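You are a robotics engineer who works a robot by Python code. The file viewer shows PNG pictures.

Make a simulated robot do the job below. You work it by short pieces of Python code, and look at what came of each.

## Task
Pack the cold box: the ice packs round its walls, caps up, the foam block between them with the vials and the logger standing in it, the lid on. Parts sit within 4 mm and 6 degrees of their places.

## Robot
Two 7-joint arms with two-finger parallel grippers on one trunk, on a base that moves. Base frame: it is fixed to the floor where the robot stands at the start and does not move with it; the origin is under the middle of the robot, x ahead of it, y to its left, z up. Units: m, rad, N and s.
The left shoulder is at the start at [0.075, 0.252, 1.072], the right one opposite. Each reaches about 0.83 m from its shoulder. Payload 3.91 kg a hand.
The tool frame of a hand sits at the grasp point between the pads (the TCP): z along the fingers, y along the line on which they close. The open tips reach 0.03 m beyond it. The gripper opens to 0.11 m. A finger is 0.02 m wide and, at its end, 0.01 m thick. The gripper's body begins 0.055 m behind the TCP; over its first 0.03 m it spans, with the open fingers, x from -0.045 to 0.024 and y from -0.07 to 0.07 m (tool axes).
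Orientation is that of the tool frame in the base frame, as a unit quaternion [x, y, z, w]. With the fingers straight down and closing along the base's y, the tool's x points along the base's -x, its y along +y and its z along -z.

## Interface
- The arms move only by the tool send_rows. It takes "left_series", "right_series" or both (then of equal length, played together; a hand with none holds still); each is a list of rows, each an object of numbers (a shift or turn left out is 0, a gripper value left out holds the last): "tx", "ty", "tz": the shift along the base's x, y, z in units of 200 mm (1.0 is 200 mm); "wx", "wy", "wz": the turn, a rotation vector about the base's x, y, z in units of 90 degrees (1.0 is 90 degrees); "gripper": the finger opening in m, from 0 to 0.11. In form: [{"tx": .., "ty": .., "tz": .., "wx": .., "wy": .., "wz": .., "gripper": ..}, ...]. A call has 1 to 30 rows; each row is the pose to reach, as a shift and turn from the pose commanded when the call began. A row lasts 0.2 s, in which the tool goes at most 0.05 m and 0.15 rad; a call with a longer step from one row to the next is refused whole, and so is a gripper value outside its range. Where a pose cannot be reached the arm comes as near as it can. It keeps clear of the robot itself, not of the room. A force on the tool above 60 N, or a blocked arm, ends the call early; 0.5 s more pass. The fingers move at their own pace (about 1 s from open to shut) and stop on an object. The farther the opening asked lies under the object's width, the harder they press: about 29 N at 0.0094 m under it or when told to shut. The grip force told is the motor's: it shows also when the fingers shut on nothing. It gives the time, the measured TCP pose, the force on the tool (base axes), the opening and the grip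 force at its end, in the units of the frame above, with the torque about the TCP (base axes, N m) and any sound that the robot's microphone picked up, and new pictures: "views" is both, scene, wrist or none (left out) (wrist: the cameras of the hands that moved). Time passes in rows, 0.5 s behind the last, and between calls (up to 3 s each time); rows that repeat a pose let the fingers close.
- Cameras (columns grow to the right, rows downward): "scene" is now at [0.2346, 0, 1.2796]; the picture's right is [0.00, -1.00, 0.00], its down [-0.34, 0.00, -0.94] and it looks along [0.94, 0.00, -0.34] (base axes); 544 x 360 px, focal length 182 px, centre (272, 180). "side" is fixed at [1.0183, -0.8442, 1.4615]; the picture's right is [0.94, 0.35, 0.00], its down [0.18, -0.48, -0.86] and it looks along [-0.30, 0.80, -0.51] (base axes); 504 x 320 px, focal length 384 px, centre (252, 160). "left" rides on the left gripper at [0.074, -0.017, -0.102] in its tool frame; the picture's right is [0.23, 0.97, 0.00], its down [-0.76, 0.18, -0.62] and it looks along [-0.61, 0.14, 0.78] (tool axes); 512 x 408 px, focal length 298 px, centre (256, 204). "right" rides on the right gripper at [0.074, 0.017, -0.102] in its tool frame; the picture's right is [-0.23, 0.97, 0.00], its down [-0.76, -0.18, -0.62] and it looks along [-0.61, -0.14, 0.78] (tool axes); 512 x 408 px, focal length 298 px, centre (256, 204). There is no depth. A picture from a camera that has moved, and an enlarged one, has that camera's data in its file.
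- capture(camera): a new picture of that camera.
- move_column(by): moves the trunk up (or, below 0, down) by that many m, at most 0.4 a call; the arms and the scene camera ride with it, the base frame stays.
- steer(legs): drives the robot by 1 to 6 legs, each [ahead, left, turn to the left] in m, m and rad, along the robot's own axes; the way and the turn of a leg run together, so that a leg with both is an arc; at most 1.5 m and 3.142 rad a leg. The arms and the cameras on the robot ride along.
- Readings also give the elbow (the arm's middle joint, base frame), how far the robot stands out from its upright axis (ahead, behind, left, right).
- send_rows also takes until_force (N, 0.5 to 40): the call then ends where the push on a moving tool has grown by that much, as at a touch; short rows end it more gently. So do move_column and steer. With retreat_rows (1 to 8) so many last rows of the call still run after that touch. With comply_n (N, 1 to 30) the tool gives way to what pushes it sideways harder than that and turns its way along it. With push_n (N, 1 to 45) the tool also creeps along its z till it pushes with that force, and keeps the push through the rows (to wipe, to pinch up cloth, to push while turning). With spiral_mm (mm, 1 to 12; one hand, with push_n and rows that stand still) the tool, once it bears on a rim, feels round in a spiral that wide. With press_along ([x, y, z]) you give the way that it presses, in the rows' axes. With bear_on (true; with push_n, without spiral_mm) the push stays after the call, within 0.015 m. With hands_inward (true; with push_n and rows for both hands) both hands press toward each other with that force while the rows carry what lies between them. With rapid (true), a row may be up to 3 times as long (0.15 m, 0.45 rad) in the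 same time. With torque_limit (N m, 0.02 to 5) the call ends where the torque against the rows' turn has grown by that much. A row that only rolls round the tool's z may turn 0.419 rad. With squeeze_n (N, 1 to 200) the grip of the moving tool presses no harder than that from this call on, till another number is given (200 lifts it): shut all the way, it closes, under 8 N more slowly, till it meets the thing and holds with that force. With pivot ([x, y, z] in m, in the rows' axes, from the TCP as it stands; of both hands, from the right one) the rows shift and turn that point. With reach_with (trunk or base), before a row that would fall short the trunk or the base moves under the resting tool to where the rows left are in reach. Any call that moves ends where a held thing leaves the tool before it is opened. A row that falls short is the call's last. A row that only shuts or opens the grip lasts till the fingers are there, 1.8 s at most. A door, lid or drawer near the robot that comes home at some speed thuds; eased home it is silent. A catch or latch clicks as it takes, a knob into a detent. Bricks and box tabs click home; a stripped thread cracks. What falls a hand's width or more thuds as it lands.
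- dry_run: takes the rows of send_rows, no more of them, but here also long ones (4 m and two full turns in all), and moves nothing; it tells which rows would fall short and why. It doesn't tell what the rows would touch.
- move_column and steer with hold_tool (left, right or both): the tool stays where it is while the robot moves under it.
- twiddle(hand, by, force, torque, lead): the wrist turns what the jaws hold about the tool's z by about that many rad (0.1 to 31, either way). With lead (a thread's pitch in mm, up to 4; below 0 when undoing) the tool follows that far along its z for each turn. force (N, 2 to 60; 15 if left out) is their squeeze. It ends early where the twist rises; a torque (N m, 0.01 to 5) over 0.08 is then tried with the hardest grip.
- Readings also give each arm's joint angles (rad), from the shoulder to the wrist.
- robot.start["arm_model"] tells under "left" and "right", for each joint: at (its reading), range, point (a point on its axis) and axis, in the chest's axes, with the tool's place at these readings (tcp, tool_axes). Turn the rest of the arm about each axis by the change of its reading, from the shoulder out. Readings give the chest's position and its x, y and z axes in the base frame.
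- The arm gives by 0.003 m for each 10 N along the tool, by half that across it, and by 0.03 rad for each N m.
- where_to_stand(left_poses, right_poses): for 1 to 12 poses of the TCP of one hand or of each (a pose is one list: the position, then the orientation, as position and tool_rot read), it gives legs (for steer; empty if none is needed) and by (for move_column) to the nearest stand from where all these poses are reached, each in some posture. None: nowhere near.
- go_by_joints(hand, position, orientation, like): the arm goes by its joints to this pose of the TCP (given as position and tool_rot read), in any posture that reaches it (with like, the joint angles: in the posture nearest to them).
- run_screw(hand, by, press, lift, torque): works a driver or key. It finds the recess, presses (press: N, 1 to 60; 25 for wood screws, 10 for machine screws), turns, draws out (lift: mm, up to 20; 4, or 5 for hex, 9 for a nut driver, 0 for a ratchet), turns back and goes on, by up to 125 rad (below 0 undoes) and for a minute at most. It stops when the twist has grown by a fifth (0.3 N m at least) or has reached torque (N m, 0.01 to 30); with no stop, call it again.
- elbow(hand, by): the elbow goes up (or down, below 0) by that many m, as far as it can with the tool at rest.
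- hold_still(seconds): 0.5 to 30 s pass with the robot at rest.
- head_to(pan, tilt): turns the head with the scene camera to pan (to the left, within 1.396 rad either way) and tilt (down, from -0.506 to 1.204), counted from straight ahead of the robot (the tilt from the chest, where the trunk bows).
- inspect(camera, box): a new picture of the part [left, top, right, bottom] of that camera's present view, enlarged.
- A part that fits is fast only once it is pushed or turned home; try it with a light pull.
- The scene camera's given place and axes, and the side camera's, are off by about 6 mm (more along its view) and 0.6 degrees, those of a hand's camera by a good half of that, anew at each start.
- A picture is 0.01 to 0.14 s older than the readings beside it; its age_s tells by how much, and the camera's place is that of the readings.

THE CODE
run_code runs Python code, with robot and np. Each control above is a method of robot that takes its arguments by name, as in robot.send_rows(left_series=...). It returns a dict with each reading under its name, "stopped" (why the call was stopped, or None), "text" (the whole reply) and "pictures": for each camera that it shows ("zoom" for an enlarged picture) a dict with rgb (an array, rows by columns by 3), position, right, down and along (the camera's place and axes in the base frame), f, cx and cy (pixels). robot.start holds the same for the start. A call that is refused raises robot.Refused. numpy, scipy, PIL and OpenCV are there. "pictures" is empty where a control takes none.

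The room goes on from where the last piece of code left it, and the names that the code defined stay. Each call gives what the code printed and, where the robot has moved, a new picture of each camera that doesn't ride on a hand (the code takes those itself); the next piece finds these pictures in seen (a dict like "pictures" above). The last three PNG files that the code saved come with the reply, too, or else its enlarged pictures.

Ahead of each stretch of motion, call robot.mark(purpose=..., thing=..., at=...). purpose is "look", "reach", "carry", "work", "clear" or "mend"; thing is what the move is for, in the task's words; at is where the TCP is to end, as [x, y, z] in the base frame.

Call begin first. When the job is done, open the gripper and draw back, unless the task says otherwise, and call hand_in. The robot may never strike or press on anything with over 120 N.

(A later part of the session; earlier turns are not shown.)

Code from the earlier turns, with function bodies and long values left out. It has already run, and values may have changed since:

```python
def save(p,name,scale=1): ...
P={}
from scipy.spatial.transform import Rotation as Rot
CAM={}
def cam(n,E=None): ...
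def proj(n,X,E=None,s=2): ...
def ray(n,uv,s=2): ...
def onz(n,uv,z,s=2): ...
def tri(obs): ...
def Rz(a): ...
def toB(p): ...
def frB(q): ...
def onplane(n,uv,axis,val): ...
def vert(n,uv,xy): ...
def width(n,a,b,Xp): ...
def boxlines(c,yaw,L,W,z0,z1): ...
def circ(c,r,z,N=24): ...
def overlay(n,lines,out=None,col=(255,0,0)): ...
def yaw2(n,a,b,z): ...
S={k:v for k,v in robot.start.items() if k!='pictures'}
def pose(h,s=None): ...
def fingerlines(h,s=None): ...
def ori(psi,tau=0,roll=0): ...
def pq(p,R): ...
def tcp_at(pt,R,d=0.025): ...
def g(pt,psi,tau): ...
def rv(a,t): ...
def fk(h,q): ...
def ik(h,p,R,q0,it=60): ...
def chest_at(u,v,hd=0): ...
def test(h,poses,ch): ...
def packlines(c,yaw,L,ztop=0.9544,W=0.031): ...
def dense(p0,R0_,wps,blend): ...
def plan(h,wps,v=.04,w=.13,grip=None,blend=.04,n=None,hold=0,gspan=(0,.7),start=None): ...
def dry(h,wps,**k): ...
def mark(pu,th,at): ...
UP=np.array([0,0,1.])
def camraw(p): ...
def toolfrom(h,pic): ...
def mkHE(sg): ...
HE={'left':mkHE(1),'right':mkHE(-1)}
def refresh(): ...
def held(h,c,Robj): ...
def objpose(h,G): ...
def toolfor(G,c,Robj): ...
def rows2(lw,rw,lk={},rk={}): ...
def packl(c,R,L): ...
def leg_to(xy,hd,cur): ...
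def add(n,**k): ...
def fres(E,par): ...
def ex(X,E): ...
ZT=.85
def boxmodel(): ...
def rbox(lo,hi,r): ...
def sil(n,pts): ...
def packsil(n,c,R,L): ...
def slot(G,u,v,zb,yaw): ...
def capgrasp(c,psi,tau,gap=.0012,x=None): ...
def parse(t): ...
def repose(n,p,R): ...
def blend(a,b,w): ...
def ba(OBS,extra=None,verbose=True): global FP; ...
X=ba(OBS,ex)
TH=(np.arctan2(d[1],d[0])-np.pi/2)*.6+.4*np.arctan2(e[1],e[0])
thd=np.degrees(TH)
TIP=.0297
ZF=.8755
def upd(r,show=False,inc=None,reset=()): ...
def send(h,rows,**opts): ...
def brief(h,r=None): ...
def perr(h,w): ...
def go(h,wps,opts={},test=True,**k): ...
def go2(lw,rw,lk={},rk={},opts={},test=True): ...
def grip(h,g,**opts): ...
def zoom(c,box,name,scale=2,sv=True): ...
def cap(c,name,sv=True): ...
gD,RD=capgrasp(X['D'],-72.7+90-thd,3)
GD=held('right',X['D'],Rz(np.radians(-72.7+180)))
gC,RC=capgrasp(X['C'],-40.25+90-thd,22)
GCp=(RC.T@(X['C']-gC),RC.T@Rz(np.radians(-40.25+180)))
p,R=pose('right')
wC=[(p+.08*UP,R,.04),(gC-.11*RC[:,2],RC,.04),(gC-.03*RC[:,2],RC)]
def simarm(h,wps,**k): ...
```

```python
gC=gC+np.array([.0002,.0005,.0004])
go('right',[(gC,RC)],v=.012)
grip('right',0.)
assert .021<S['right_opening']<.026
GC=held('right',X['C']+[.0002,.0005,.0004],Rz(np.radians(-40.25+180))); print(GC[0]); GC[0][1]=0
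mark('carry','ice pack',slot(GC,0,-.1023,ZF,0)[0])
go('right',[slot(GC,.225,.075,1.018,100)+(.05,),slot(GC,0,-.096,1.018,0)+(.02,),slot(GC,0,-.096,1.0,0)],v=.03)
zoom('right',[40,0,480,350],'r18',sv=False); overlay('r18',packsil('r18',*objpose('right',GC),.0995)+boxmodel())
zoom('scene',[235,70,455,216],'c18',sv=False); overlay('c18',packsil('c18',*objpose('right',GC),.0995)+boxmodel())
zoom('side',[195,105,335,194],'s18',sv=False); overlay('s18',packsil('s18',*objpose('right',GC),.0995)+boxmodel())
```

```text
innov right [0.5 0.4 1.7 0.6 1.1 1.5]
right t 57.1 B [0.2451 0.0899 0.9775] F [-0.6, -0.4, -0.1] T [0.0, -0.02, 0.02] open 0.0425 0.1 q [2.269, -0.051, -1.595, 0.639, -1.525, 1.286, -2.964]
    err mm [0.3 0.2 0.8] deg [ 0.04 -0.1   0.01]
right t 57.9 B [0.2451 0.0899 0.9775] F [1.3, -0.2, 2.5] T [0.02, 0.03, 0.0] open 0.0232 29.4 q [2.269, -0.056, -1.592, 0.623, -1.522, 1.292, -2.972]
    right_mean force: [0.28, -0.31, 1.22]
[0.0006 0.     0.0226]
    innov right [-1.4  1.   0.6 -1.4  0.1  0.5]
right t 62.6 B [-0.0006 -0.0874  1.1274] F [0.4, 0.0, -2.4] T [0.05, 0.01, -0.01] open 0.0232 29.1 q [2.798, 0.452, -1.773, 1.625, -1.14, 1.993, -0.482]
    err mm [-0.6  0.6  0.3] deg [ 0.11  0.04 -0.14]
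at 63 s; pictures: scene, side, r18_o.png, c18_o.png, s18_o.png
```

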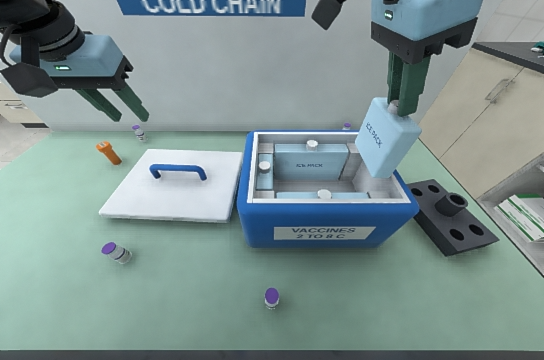

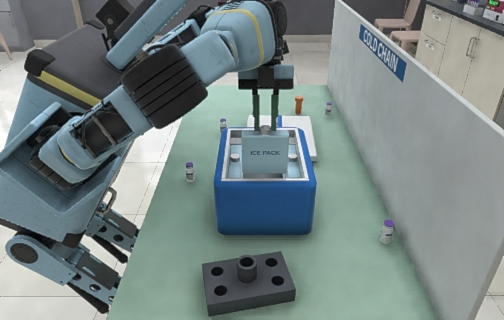

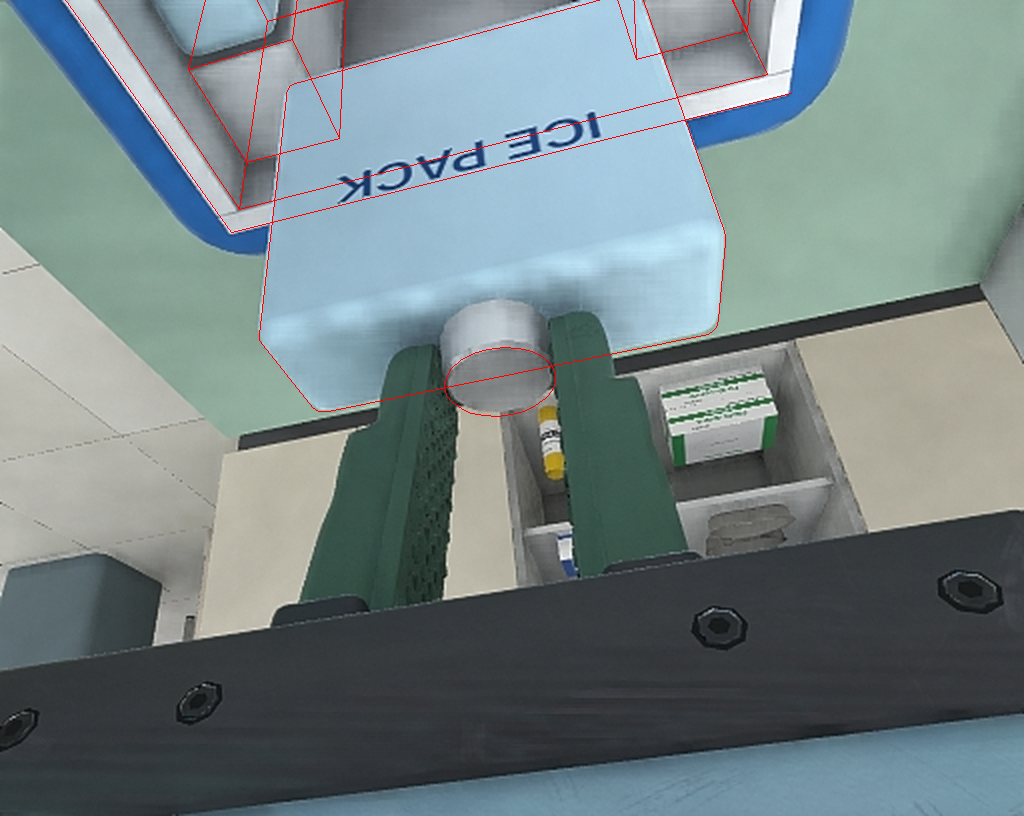

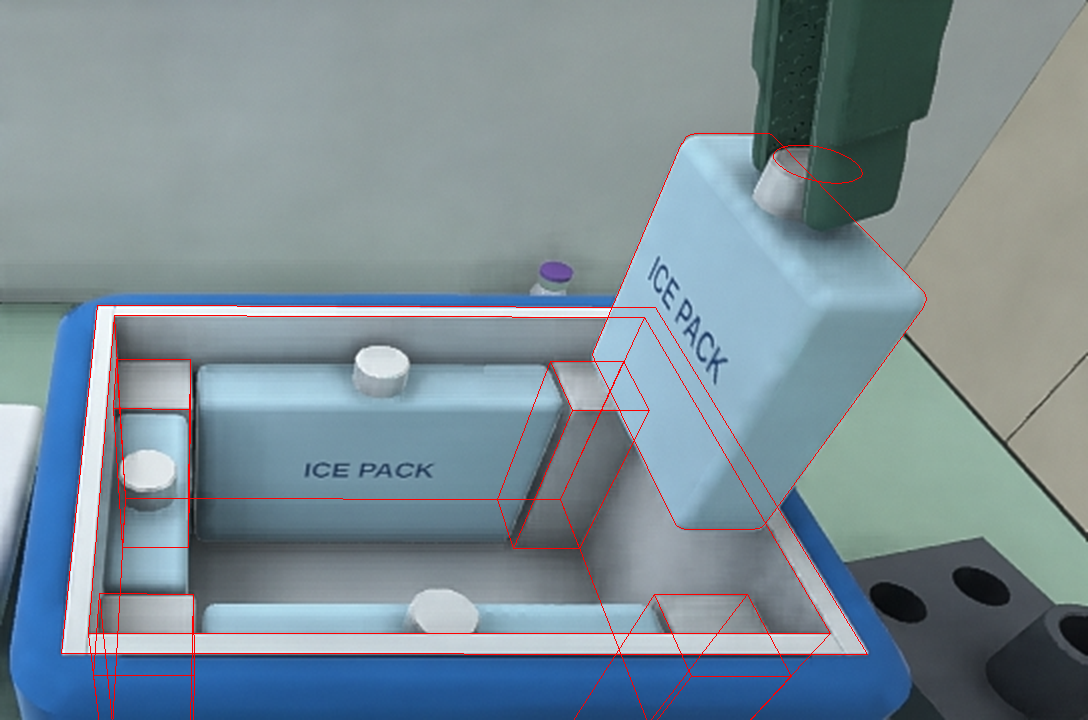

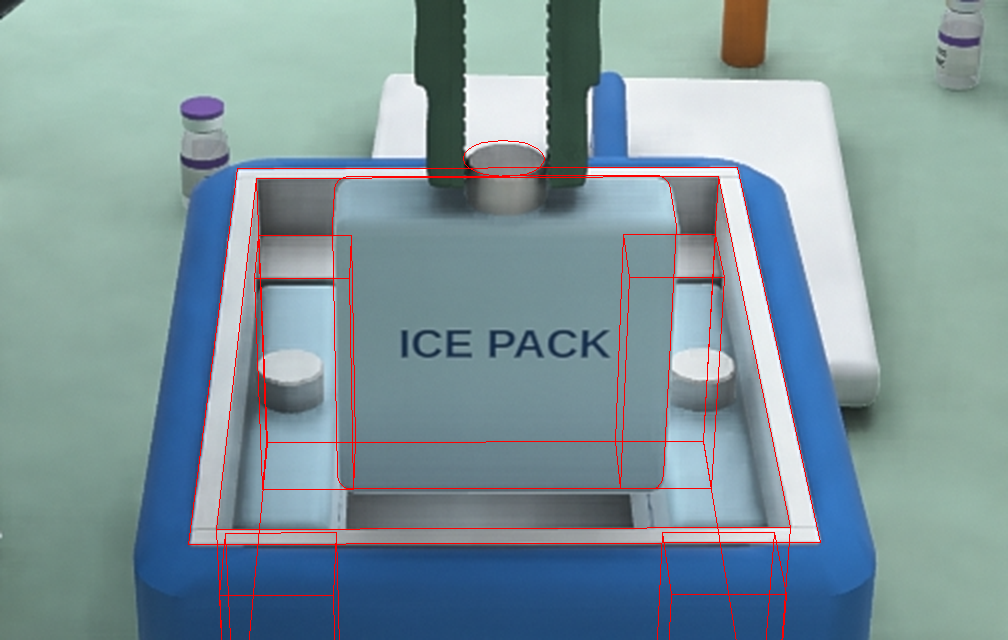

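```python
r=go('right',[slot(GC,0,-.099,.969,0)+(.01,),slot(GC,0,-.1025,.92,0)+(.01,),slot(GC,0,-.1025,ZF-.001,0)],v=.012,opts=dict(until_force=9))
zc=objpose('right',GC)[0][2]; print(toB(objpose('right',GC)[0])); assert abs(zc-.9812)<.002
FC=np.mean([X[k] for k in('f1','f2','f3','f4')],0); d=X['f3']-X['f2']+X['f4']-X['f1']; FY=np.degrees(np.arctan2(d[1],d[0])); print(FC,X['tube'],FY,np.linalg.norm(d)/2,np.linalg.norm(X['f1']-X['f2']+X['f4']-X['f3'])/2)
print([Rz(-np.radians(FY))@(X[k]-FC) for k in('h1','h2','h3','h4')])
RF=ori(FY-90-thd,0); gF=np.r_[FC[:2],.897+TIP]
p,R=pose('right')
mark('clear','ice pack',p+.06*UP)
grip('right',.042)
mark('reach','foam block',gF)
go('right',[(p+.075*UP,R,.04),(np.r_[FC[:2],1.07],RF,.07),(gF+.04*UP,RF)],grip=.062,gspan=(.3,.8))
def foamlines(c,R):
    L=boxlines([0,0],0,.166,.101,-.0334,0)+circ([0,0],.019,.0374)+circ([0,0],.013,.0374)
    for a in(-1,1):
        for b in(-1,1): L+=circ([a*.0551,b*.0241],.0125,0)
    return [(c+R@a,c+R@b) for a,b in L]
zoom('right',[50,0,470,335],'r19',sv=False); overlay('r19',foamlines(FC,Rz(np.radians(FY))))
zoom('scene',[235,110,425,236],'c19')
```

```text
innov right [-0.   1.3  2.6  1.1  0.2  1.3]
right t 68.2 B [ 0.0004 -0.0942  1.0028] F [0.1, 1.1, 2.6] T [0.09, -0.03, 0.01] open 0.0232 28.9 q [2.62, 0.51, -1.864, 1.834, -1.297, 1.796, -0.349]
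    err mm [0.4 0.4 1.2] deg [-0.04 -0.17 -0.09]
[ 0.0004 -0.1022  0.9817]
[ 0.8247 -0.3546  0.8834] [ 0.8244 -0.3546  0.9207] 32.476780465120264 0.16569568802108983 0.10127210210907849
[array([-0.0553,  0.0242,  0.0001]), array([-0.0553, -0.024 ,  0.    ]), array([ 0.0548, -0.024 ,  0.    ]), array([0.0549, 0.0241, 0.0001])]
right t 69.2 B [ 0.0004 -0.0942  1.0028] F [1.0, 1.3, -0.8] T [-0.04, 0.0, -0.02] open 0.0425 0.0 q [2.62, 0.51, -1.864, 1.834, -1.297, 1.798, -0.349]
    right_mean force: [0.2, -0.28, -0.9]
    innov right [ 1.6 -2.4 -1.8  1.2 -1.5 -1.9]
right t 71.9 B [-0.0373 -0.2957  0.9656] F [0.2, 0.5, 0.5] T [-0.03, -0.04, -0.03] open 0.0628 0.0 q [2.538, 1.285, -1.792, 2.007, -1.395, 1.679, -1.07]
    err mm [ 0.4 -1.4 -1.1] deg [ 0.09 -0.12 -0.07]
at 72 s; pictures: scene, side, r19_o.png, c19.png
```

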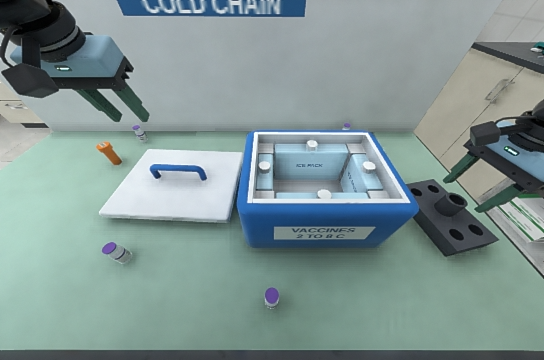

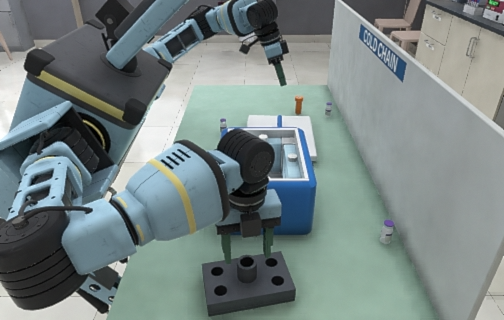

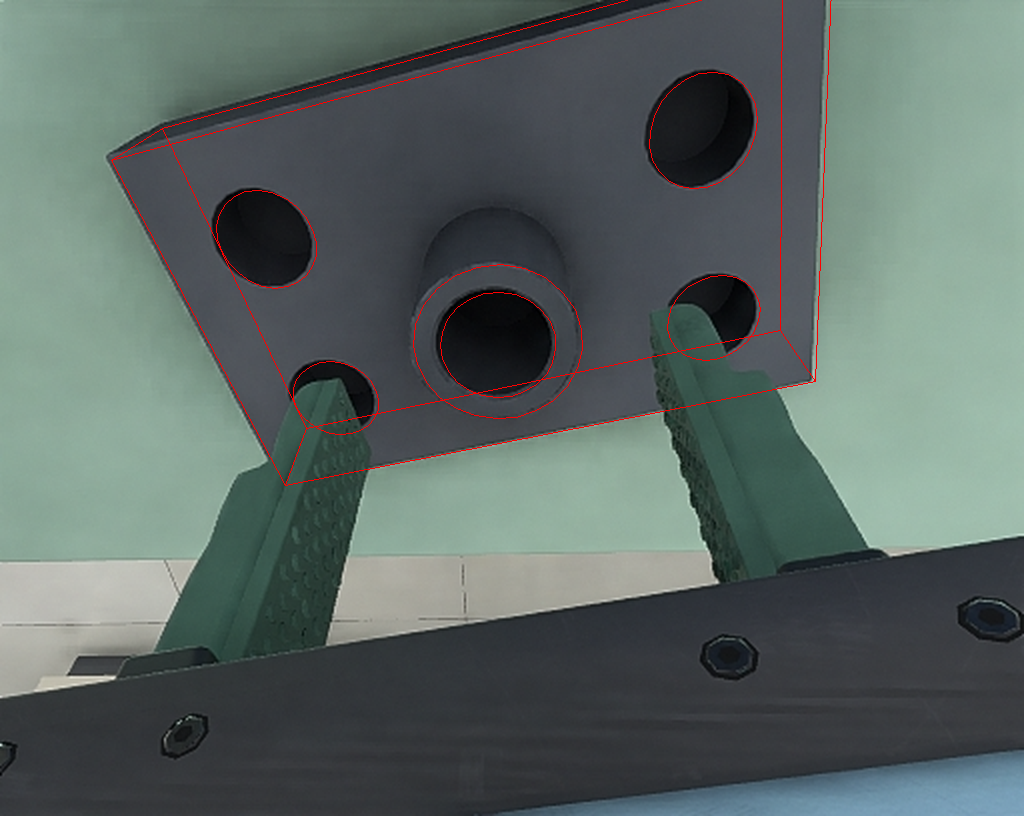

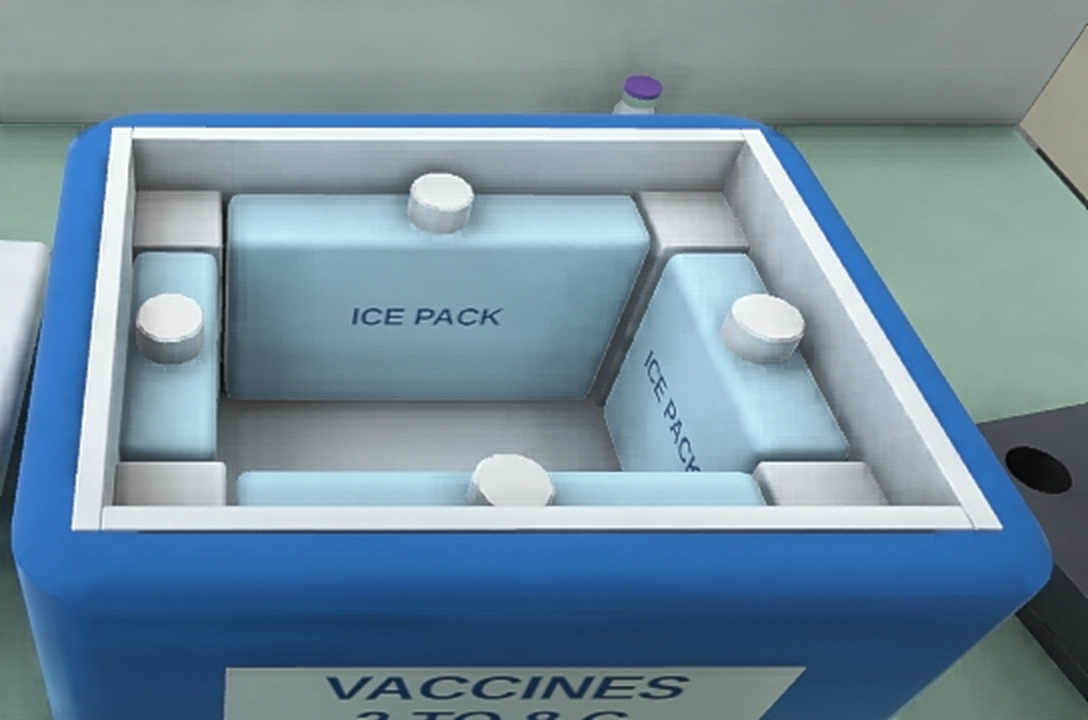

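```python
dF=Rz(TH)@np.array([-.0004,.0002,0])
go('right',[(gF+dF,RF)],v=.015)
grip('right',0.)
assert .033<S['right_opening']<.040
GF=held('right',FC+dF,Rz(np.radians(FY))); print(GF[0]); GF[0][1]=0
def fslot(u,v,zb,yaw): return toolfor(GF,frB([u,v,zb+.0334]),Rz(TH+np.radians(yaw)))
mark('carry','foam block',fslot(0,0,ZF,90)[0])
go('right',[fslot(-.035,-.285,1.022,45)+(.05,),fslot(0,0,1.022,90)+(.025,),fslot(0,0,.988,90)],v=.032)
cap('right','r20',sv=False); overlay('r20',foamlines(*objpose('right',GF))+boxmodel())
zoom('scene',[225,90,445,236],'c20',sv=False); overlay('c20',foamlines(*objpose('right',GF))+boxmodel())
```

```text
innov right [-1.5  0.7 -0.9 -2.1  0.2 -2. ]
right t 73.3 B [-0.0387 -0.2936  0.9261] F [-0.1, 0.1, 0.2] T [0.01, 0.01, 0.01] open 0.0628 0.0 q [2.501, 1.297, -1.871, 2.042, -1.454, 1.58, -1.059]
    err mm [-0.7  0.5 -0.6] deg [ 0.04 -0.1  -0.04]
right t 74.3 B [-0.0387 -0.2936  0.9261] F [0.8, 0.1, 0.6] T [0.05, 0.01, -0.02] open 0.0369 28.5 q [2.499, 1.297, -1.871, 2.042, -1.456, 1.581, -1.066]
    right_mean force: [0.07, -0.04, 0.06]
[-0.0006  0.0005  0.0427]
    innov right [ 1.   2.2  0.2  0.4  0.5 -0. ]
right t 78.1 B [0.0001 0.0006 1.0642] F [0.1, 0.2, -0.1] T [-0.01, 0.02, -0.03] open 0.0369 28.6 q [2.573, 0.449, -1.602, 1.695, -1.145, 1.682, -1.887]
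    err mm [0.7 0.7 0.1] deg [-0.05  0.04  0.12]
at 78 s; pictures: scene, side, r20_o.png, c20_o.png
```

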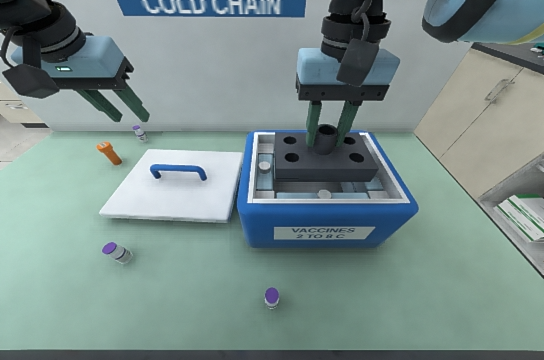

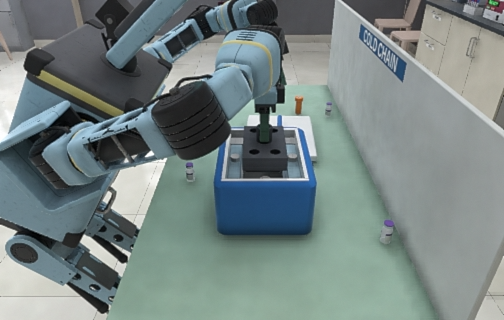

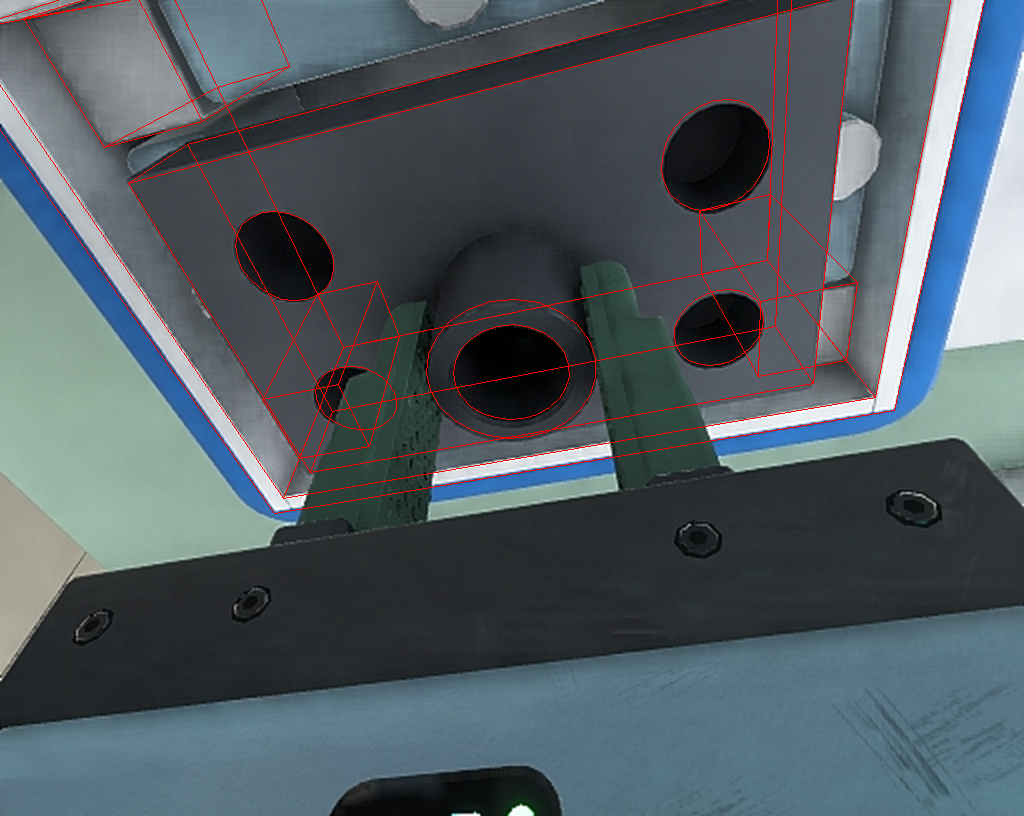

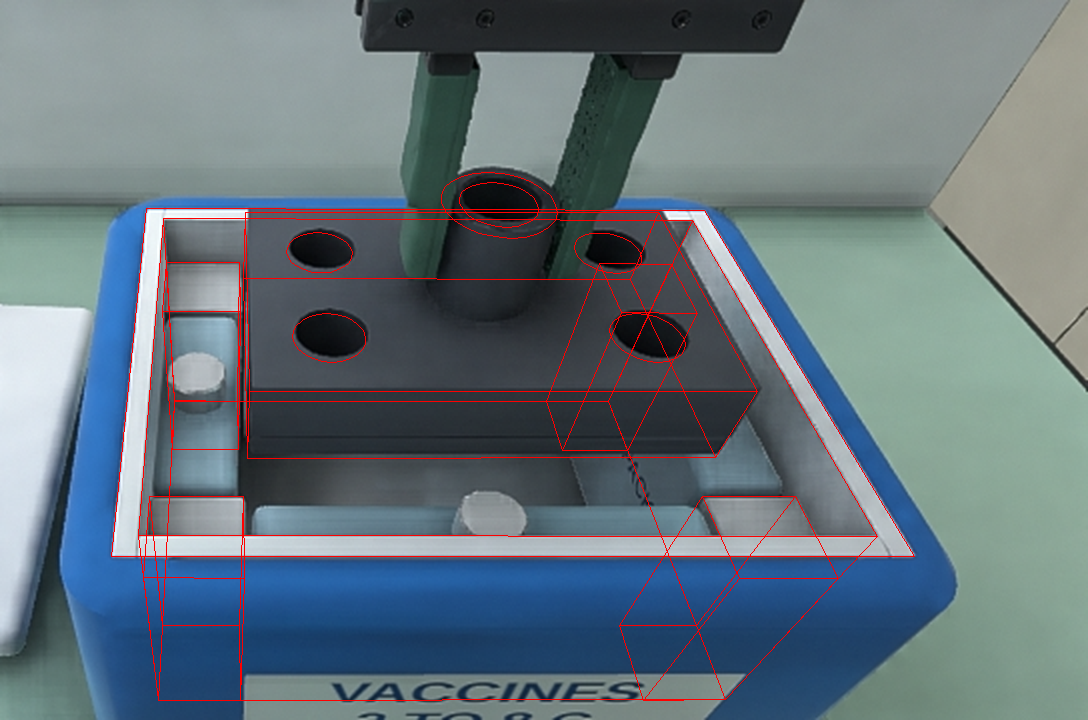

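```python
go('right',[fslot(-.0003,0,.974,90)+(.004,),fslot(-.0003,0,ZF-.0015,90)],v=.012,opts=dict(until_force=6))
print(toB(objpose('right',GF)[0]))
cap('right','r21',sv=False); overlay('r21',foamlines(*objpose('right',GF)))
zoom('side',[195,105,335,194],'s21')
```

```text
innov right [-1.  -0.2  0.3 -0.4  0.1  0. ]
right t 83.1 B [-0.0014  0.      0.9502] F [-0.1, -1.3, 1.2] T [0.12, 0.03, 0.01] open 0.0369 28.6 q [2.403, 0.482, -1.707, 1.841, -1.333, 1.499, -1.817]
    err mm [-0.4  0.1  0.1] deg [-0.03 -0.02  0.09]
[-0.0007  0.0001  0.9075]
at 83 s; pictures: scene, side, r21_o.png, s21.png
```

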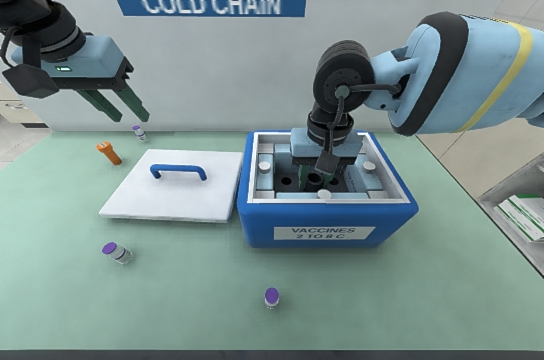

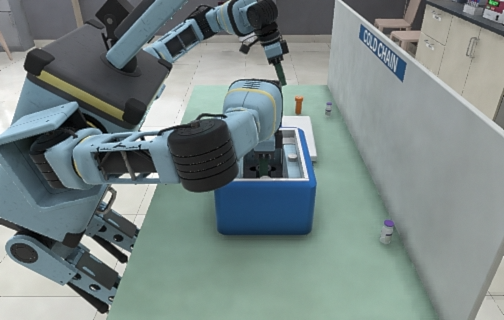

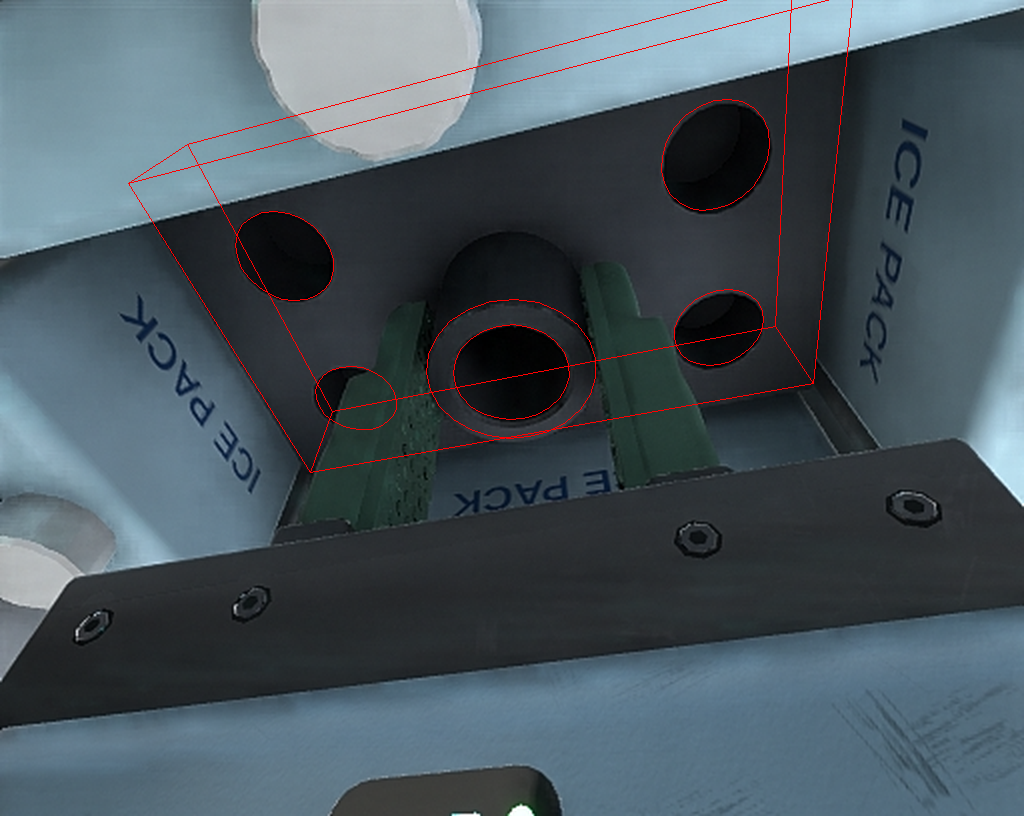

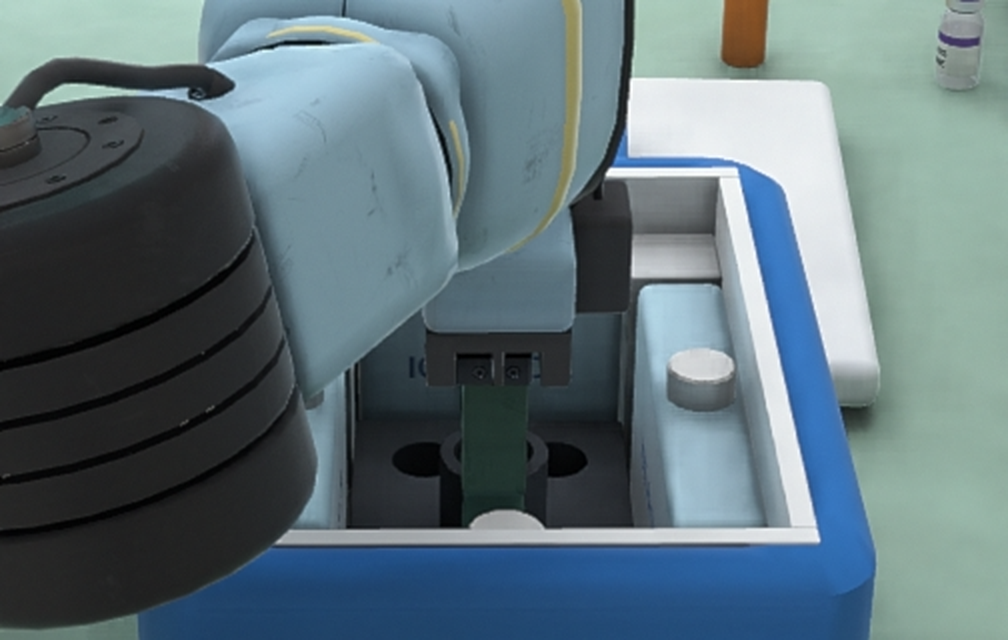

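```python
FPOSE=objpose('right',GF)
p20,R20=toolfrom('right',P['r20'])
for uv in [(364,51),(783,54)]:
    o,d=ray('c20',uv); o=R20.T@(o-p20); d=R20.T@d; print('body',o+d*(.024-o[0])/d[0])
p11,R11=toolfrom('left',P['l11'])
print('cam low',R11.T@(tri([('s11',(208,98)),('c11',(409,218))])-p11),R11.T@(tri([('s11',(160,95)),('c11',(338,259))])-p11))
L=[]
for k in('h2','h3','h4'): L+=circ(X[k],.0125,X[k][2]-.025)
L+=circ(X['tube'],.013,X['h4'][2]-.025)
P['r5b']=dict(P['r5']); P['r5b']['rgb']=np.clip(P['r5']['rgb'].astype(float)*3,0,255); CAM['r5b']='right'
overlay('r5b',L[::2])
def vlines(c): return circ(c,.012,ZT)+circ(c,.012,ZT+.037)+circ(c,.0102,ZT+.052)+circ(c,.01,ZT+.044)
overlay('sd_v1',vlines(X['V1'])[::2])
overlay('sd_lg',(vlines(X['V3'])+circ(X['LG'],.0115,ZT)+circ(X['LG'],.015,ZT+.066)+circ(X['LG'],.015,ZT+.054))[::2])
```

```text
body [ 0.024   0.055  -0.0574]
body [ 0.024  -0.0552 -0.0572]
cam low [ 0.0781 -0.0319 -0.0991] [ 0.089  -0.0142 -0.0974]
at 83 s; pictures: r5b_o.png, sd_v1_o.png, sd_lg_o.png
```

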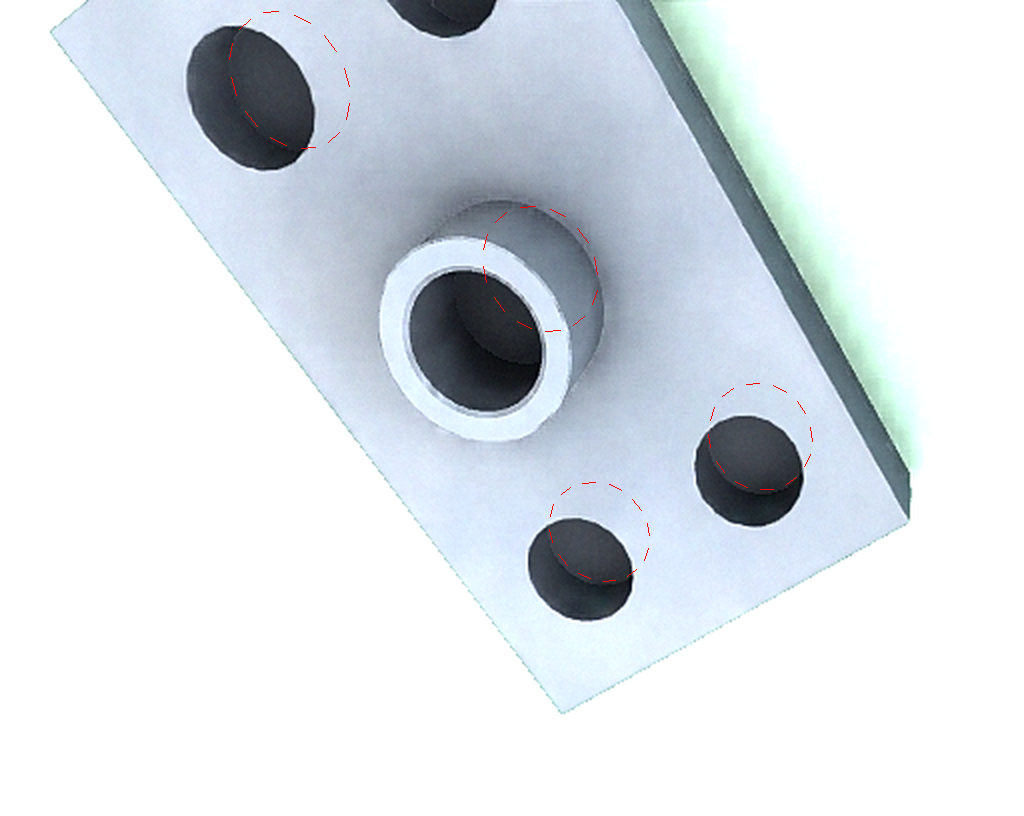

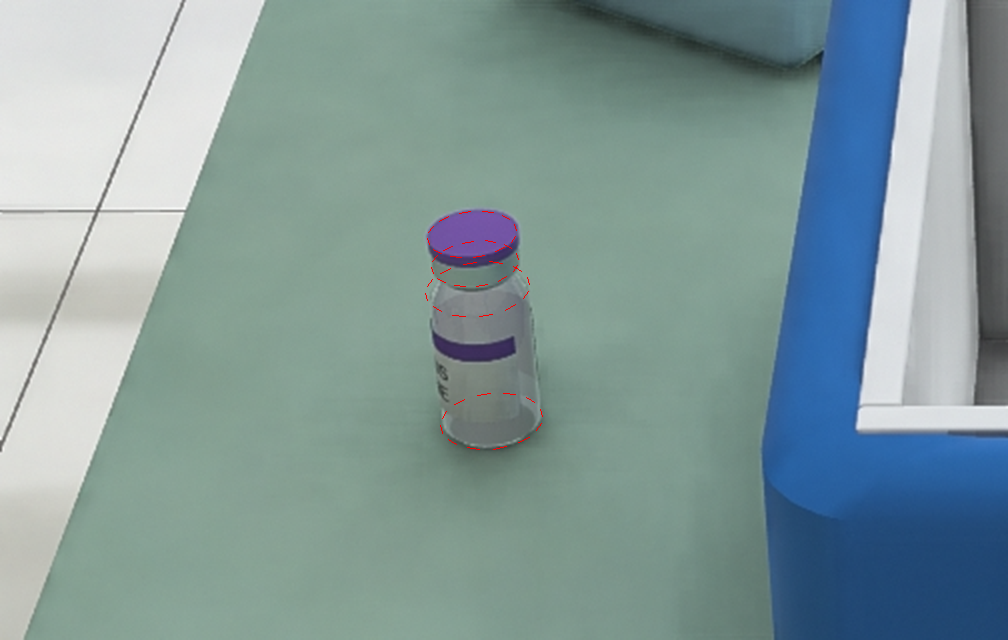

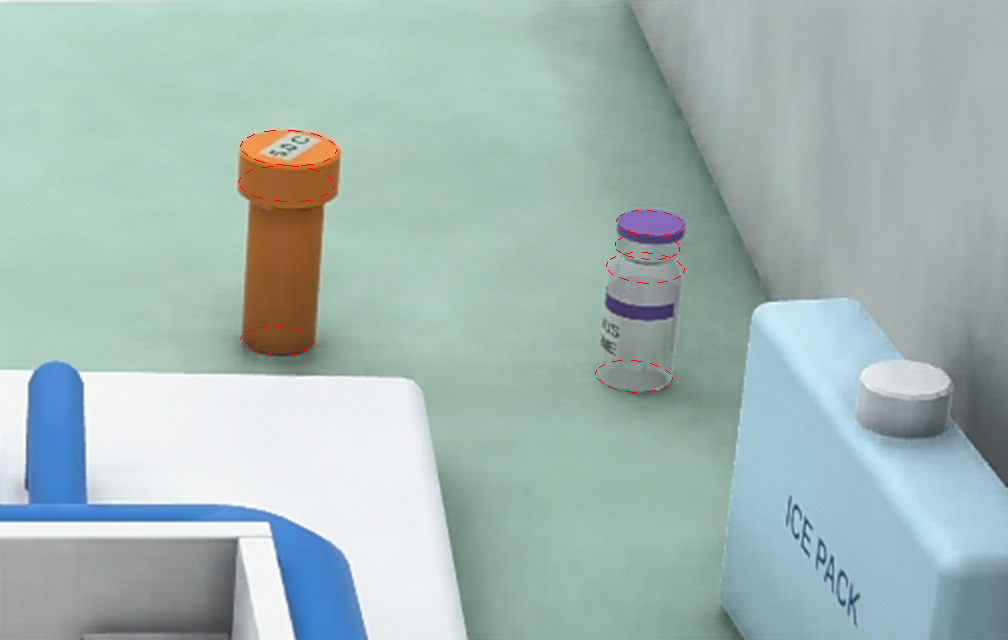

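```python
def vgrasp(c,psi,tau,zt=.0428):
    R=ori(psi,tau); x=.002*tau/15
    return np.r_[c[:2],ZT+zt]-R@np.array([x,0,TIP]),R
V4=X['V4']+np.array([.0003,.0005,0])
gV,RV=vgrasp(V4,0,15)
p,R=pose('right')
w=[(p+.115*UP,R,.03),(gV-.15*RV[:,2],RV,.05),(gV-.025*RV[:,2],RV)]
simarm('right',w+[(gV,RV)])
r=dry('right',w+[(gV,RV)]); assert r['text'].startswith('every')
mark('clear','foam block',w[0][0])
grip('right',.05)
mark('reach','vial',gV)
go('right',w,grip=.04,gspan=(.45,.8))
def vl(c,R=np.eye(3)):
    "c: centre of the cap's top"
    return [(c+R@a,c+R@b) for a,b in circ([0,0],.0115,-.0522)+circ([0,0],.0103,0)]
zoom('right',[166,60,346,203],'r22',sv=False); overlay('r22',vl(V4)[::2])
zoom('scene',[262,150,382,230],'c22',sv=False); overlay('c22',foamlines(*FPOSE)[::2])
```

```text
0 [-0.0014  0.      0.9661] elbow [-0.1057 -0.2907  1.162 ] cam [-0.0754  0.017   1.0679] [ 2.43  0.48 -1.69  1.83 -1.3   1.52 -1.82] 0.0
3 [ 0.018  -0.0134  1.065 ] elbow [-0.1201 -0.287   1.2039] cam [-0.0582  0.0036  1.1651] [ 2.56  0.47 -1.6   1.66 -1.19  1.69 -1.94] 0.0
6 [ 0.1162 -0.0814  1.0661] elbow [-0.1192 -0.2983  1.1899] cam [ 0.0293 -0.0643  1.1571] [ 2.52  0.5  -1.65  1.39 -1.35  1.67 -2.26] 0.0
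9 [ 0.2142 -0.1482  1.0607] elbow [-0.1036 -0.2756  1.1745] cam [ 0.1179 -0.131   1.1418] [ 2.46  0.43 -1.67  0.96 -1.46  1.57 -2.62] 0.0001
12 [ 0.2589 -0.1601  0.9581] elbow [-0.0834 -0.2544  1.1203] cam [ 0.1611 -0.1429  1.0372] [ 2.28  0.36 -1.7   0.78 -1.52  1.38 -2.73] 0.0
14 [ 0.2686 -0.1601  0.922 ] elbow [-0.0781 -0.2431  1.1007] cam [ 0.1708 -0.1429  1.0012] [ 2.22  0.33 -1.71  0.71 -1.53  1.33 -2.76] 0.0002
dry right 15 rows: every row is in reach
right t 83.6 B [-0.0014  0.      0.9502] F [-0.1, -0.1, 0.3] T [-0.03, 0.0, -0.02] open 0.0501 0.1 q [2.402, 0.485, -1.709, 1.845, -1.335, 1.499, -1.817]
    right_mean force: [-0.06, -0.17, 0.58]
    innov right [ 1.1 -0.4  0.   1.7 -0.9  0.7]
right t 87.0 B [ 0.2627 -0.1607  0.9463] F [0.0, -0.2, 0.0] T [0.03, 0.02, -0.01] open 0.0403 0.1 q [2.258, 0.353, -1.696, 0.756, -1.527, 1.37, -2.745]
    err mm [ 0.6 -0.6  0.2] deg [-0.02  0.06  0.15]
at 87 s; pictures: scene, side, r22_o.png, c22_o.png
```

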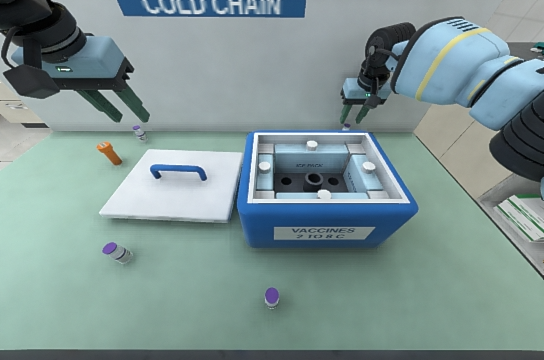

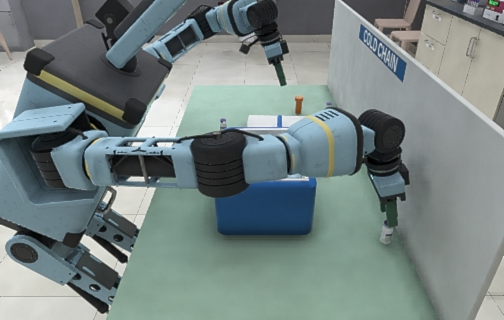

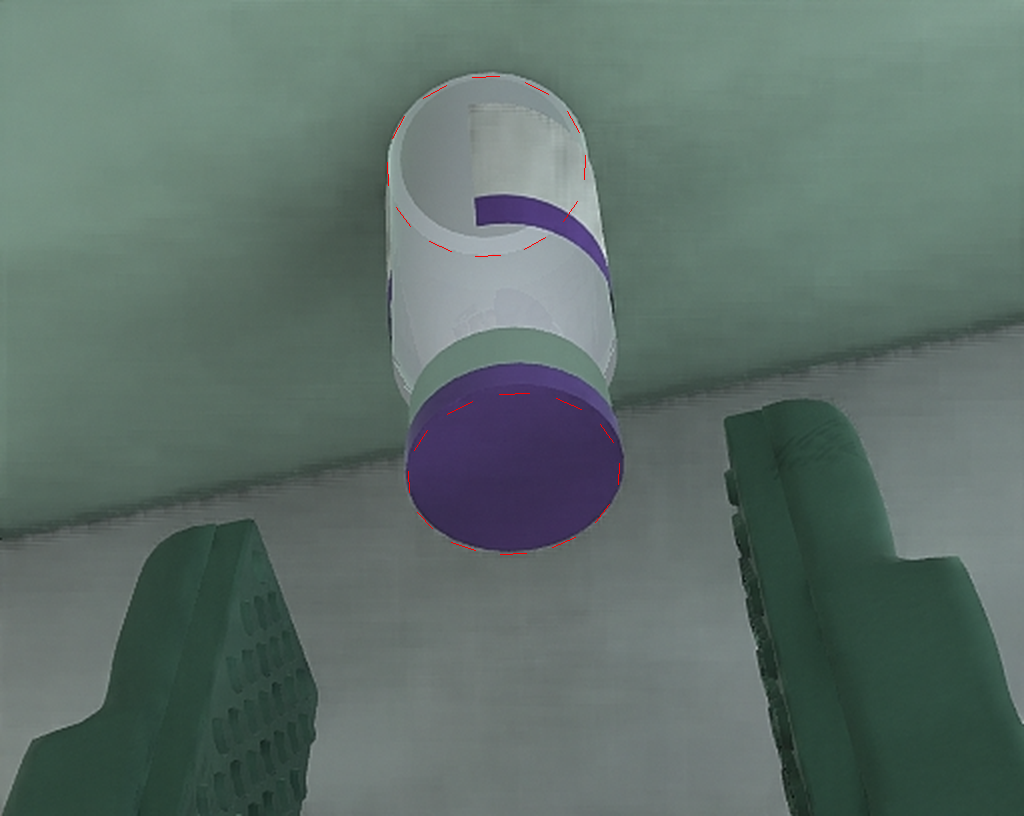

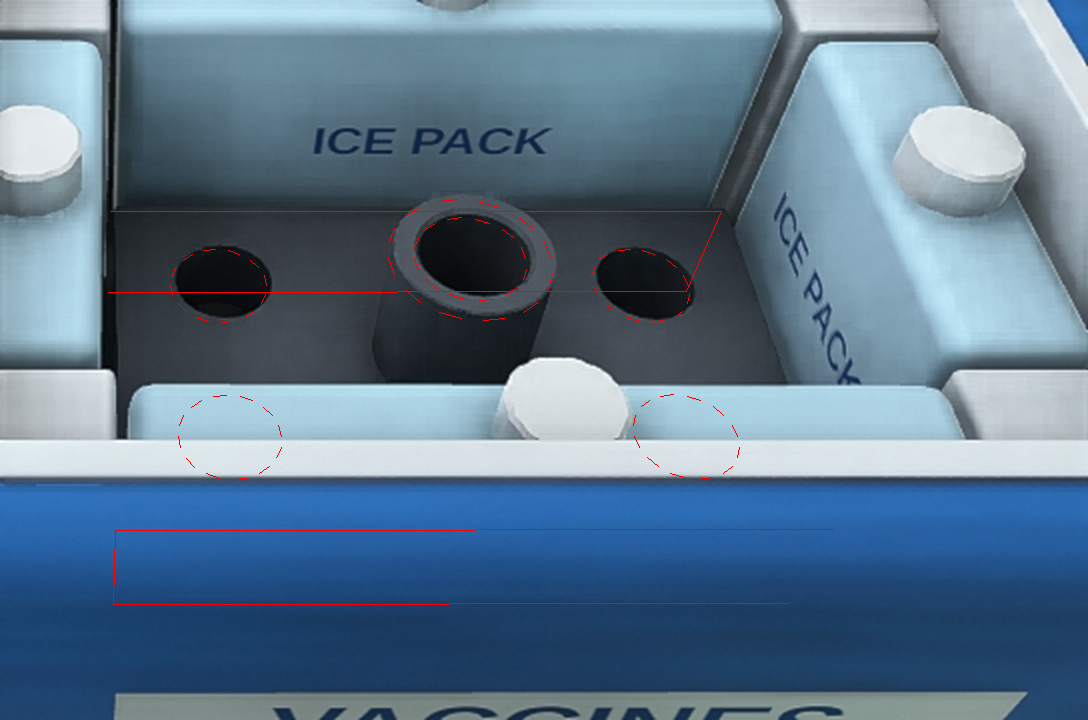

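```python
V4b=V4+Rz(TH)@np.array([-.0004,0,-.0003]); gV,RV=vgrasp(V4b,0,15,.0425)
go('right',[(gV,RV)],v=.012)
grip('right',0.,squeeze_n=20)
GV=held('right',V4b,np.eye(3)); print(GV[0]); GV[0][1]=0
zoom('right',[186,80,326,192],'r23',sv=False); overlay('r23',vl(*objpose('right',GV))[::2])
zoom('side',[345,200,429,253],'s23',sv=False); overlay('s23',vl(*objpose('right',GV))[::2])
```

```text
innov right [-1.8 -0.3  0.6 -0.6 -0.2 -0.5]
right t 88.1 B [ 0.2676 -0.16    0.9218] F [0.3, -0.4, 0.1] T [-0.02, 0.01, 0.0] open 0.0403 0.1 q [2.218, 0.339, -1.698, 0.728, -1.538, 1.333, -2.756]
    err mm [-0.6  0.1  0.1] deg [-0.04  0.07  0.1 ]
right t 89.7 B [ 0.2676 -0.16    0.9218] F [-0.4, 0.0, 0.4] T [0.01, 0.02, 0.03] open 0.0199 17.3 q [2.218, 0.339, -1.7, 0.728, -1.538, 1.333, -2.749]
    right_mean force: [-0.03, -0.14, 0.01]
[-0.001  -0.0001  0.0208]
at 90 s; pictures: scene, side, r23_o.png, s23_o.png
```

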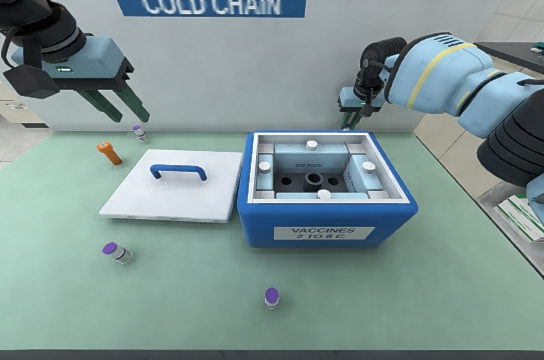

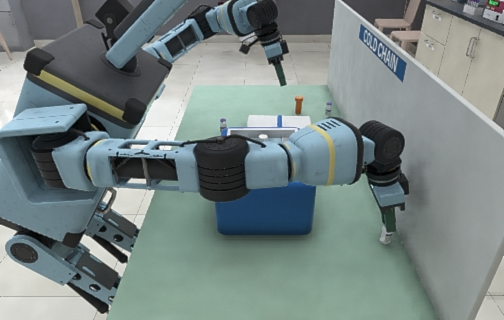

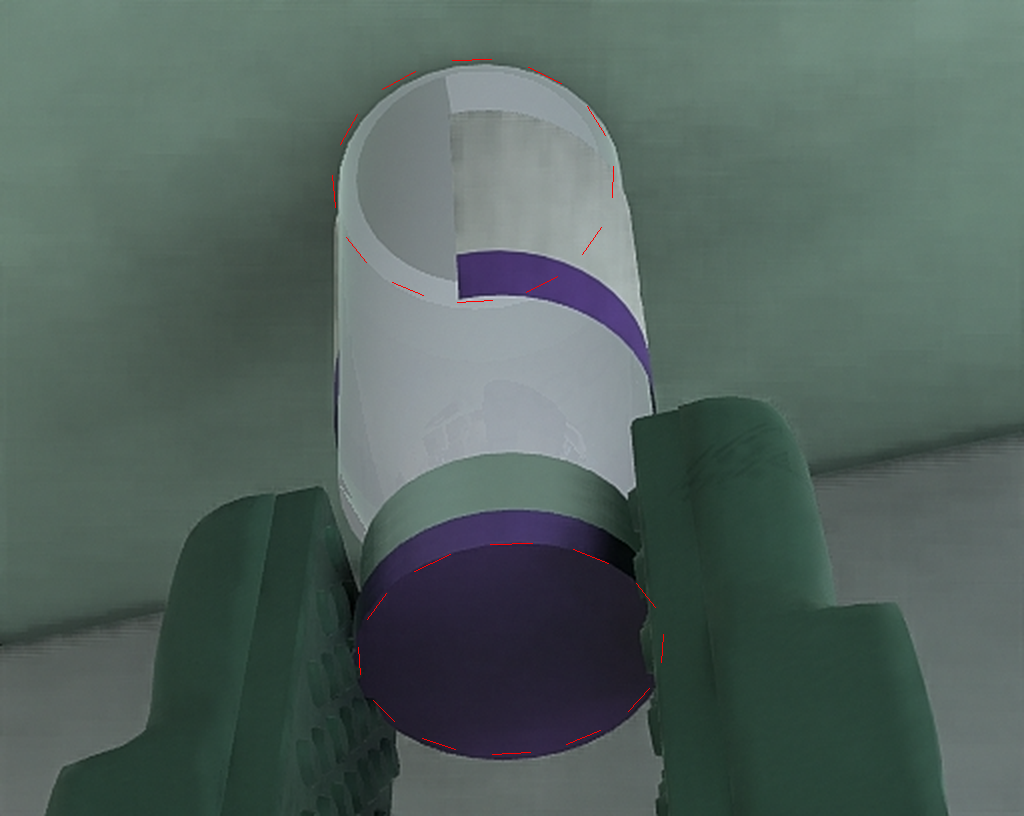

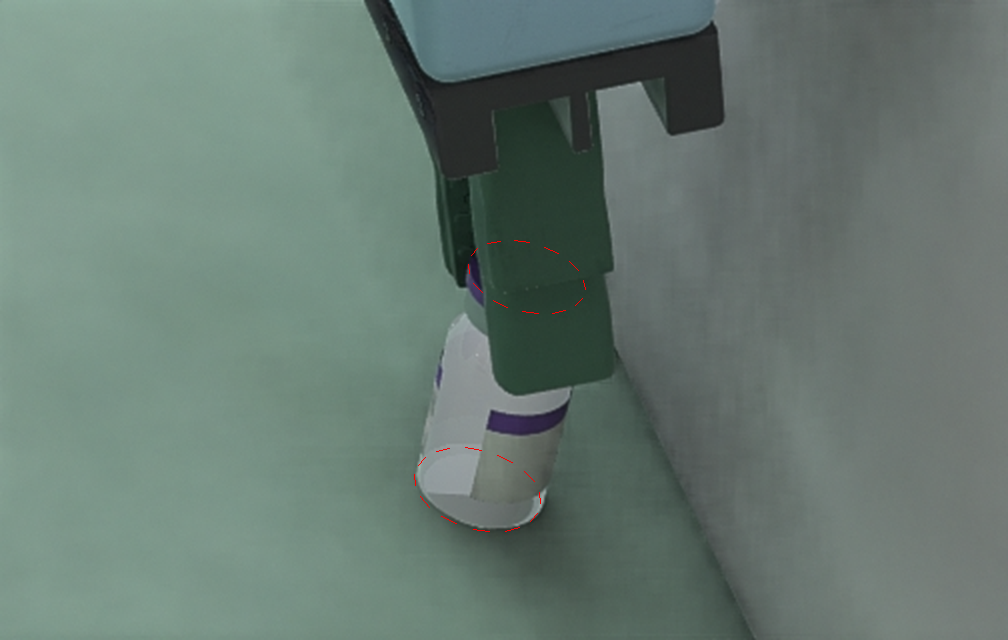

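```python
ZFT=.9085; F0=np.array([-.0003,-.0003])
def hole(a,b): return np.r_[F0+[a*.0241,b*.0551],ZFT]
def vpose(G,q,dz=0,yaw=0,H=.0522): return toolfor(G,frB(np.array(q)+[0,0,dz+H]),Rz(np.radians(yaw)))
H4=hole(1,-1)
mark('carry','vial',vpose(GV,H4,-.024)[0])
go('right',[vpose(GV,[.25,-.155,1.025])+(.06,),vpose(GV,np.r_[H4[:2],1.025])+(.025,),vpose(GV,H4,.005)],v=.036)
cap('right','r24',sv=False)
def bright(n,k=2.2):
    P[n+'b']=dict(P[n]); P[n+'b']['rgb']=255*(P[n]['rgb']/255.)**(1/k); CAM[n+'b']=CAM[n]; return n+'b'
FL=foamlines(frB(np.r_[F0,ZFT]),Rz(TH+np.pi/2))
overlay(bright('r24',1.5),(FL[12:]+vl(*objpose('right',GV)))[::2])
zoom('right',[186,70,326,182],'r25',sv=False); overlay(bright('r25',1.5),(FL[12:]+vl(*objpose('right',GV)))[::2])
zoom('scene',[288,145,378,205],'c25',sv=False); overlay(bright('c25',1.5),(FL[12:]+vl(*objpose('right',GV)))[::2])
```

```text
innov right [-0.2 -1.1  0.3  1.2 -1.   0.8]
right t 93.5 B [ 0.0174 -0.056   0.9858] F [-0.2, 0.2, -0.8] T [0.02, -0.02, -0.02] open 0.0199 17.3 q [2.505, 0.663, -1.716, 2.002, -1.513, 1.468, -1.815]
    err mm [-0.  -0.6  0.3] deg [-0.06  0.03 -0.18]
at 94 s; pictures: scene, side, r24b_o.png, r25b_o.png, c25b_o.png
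```

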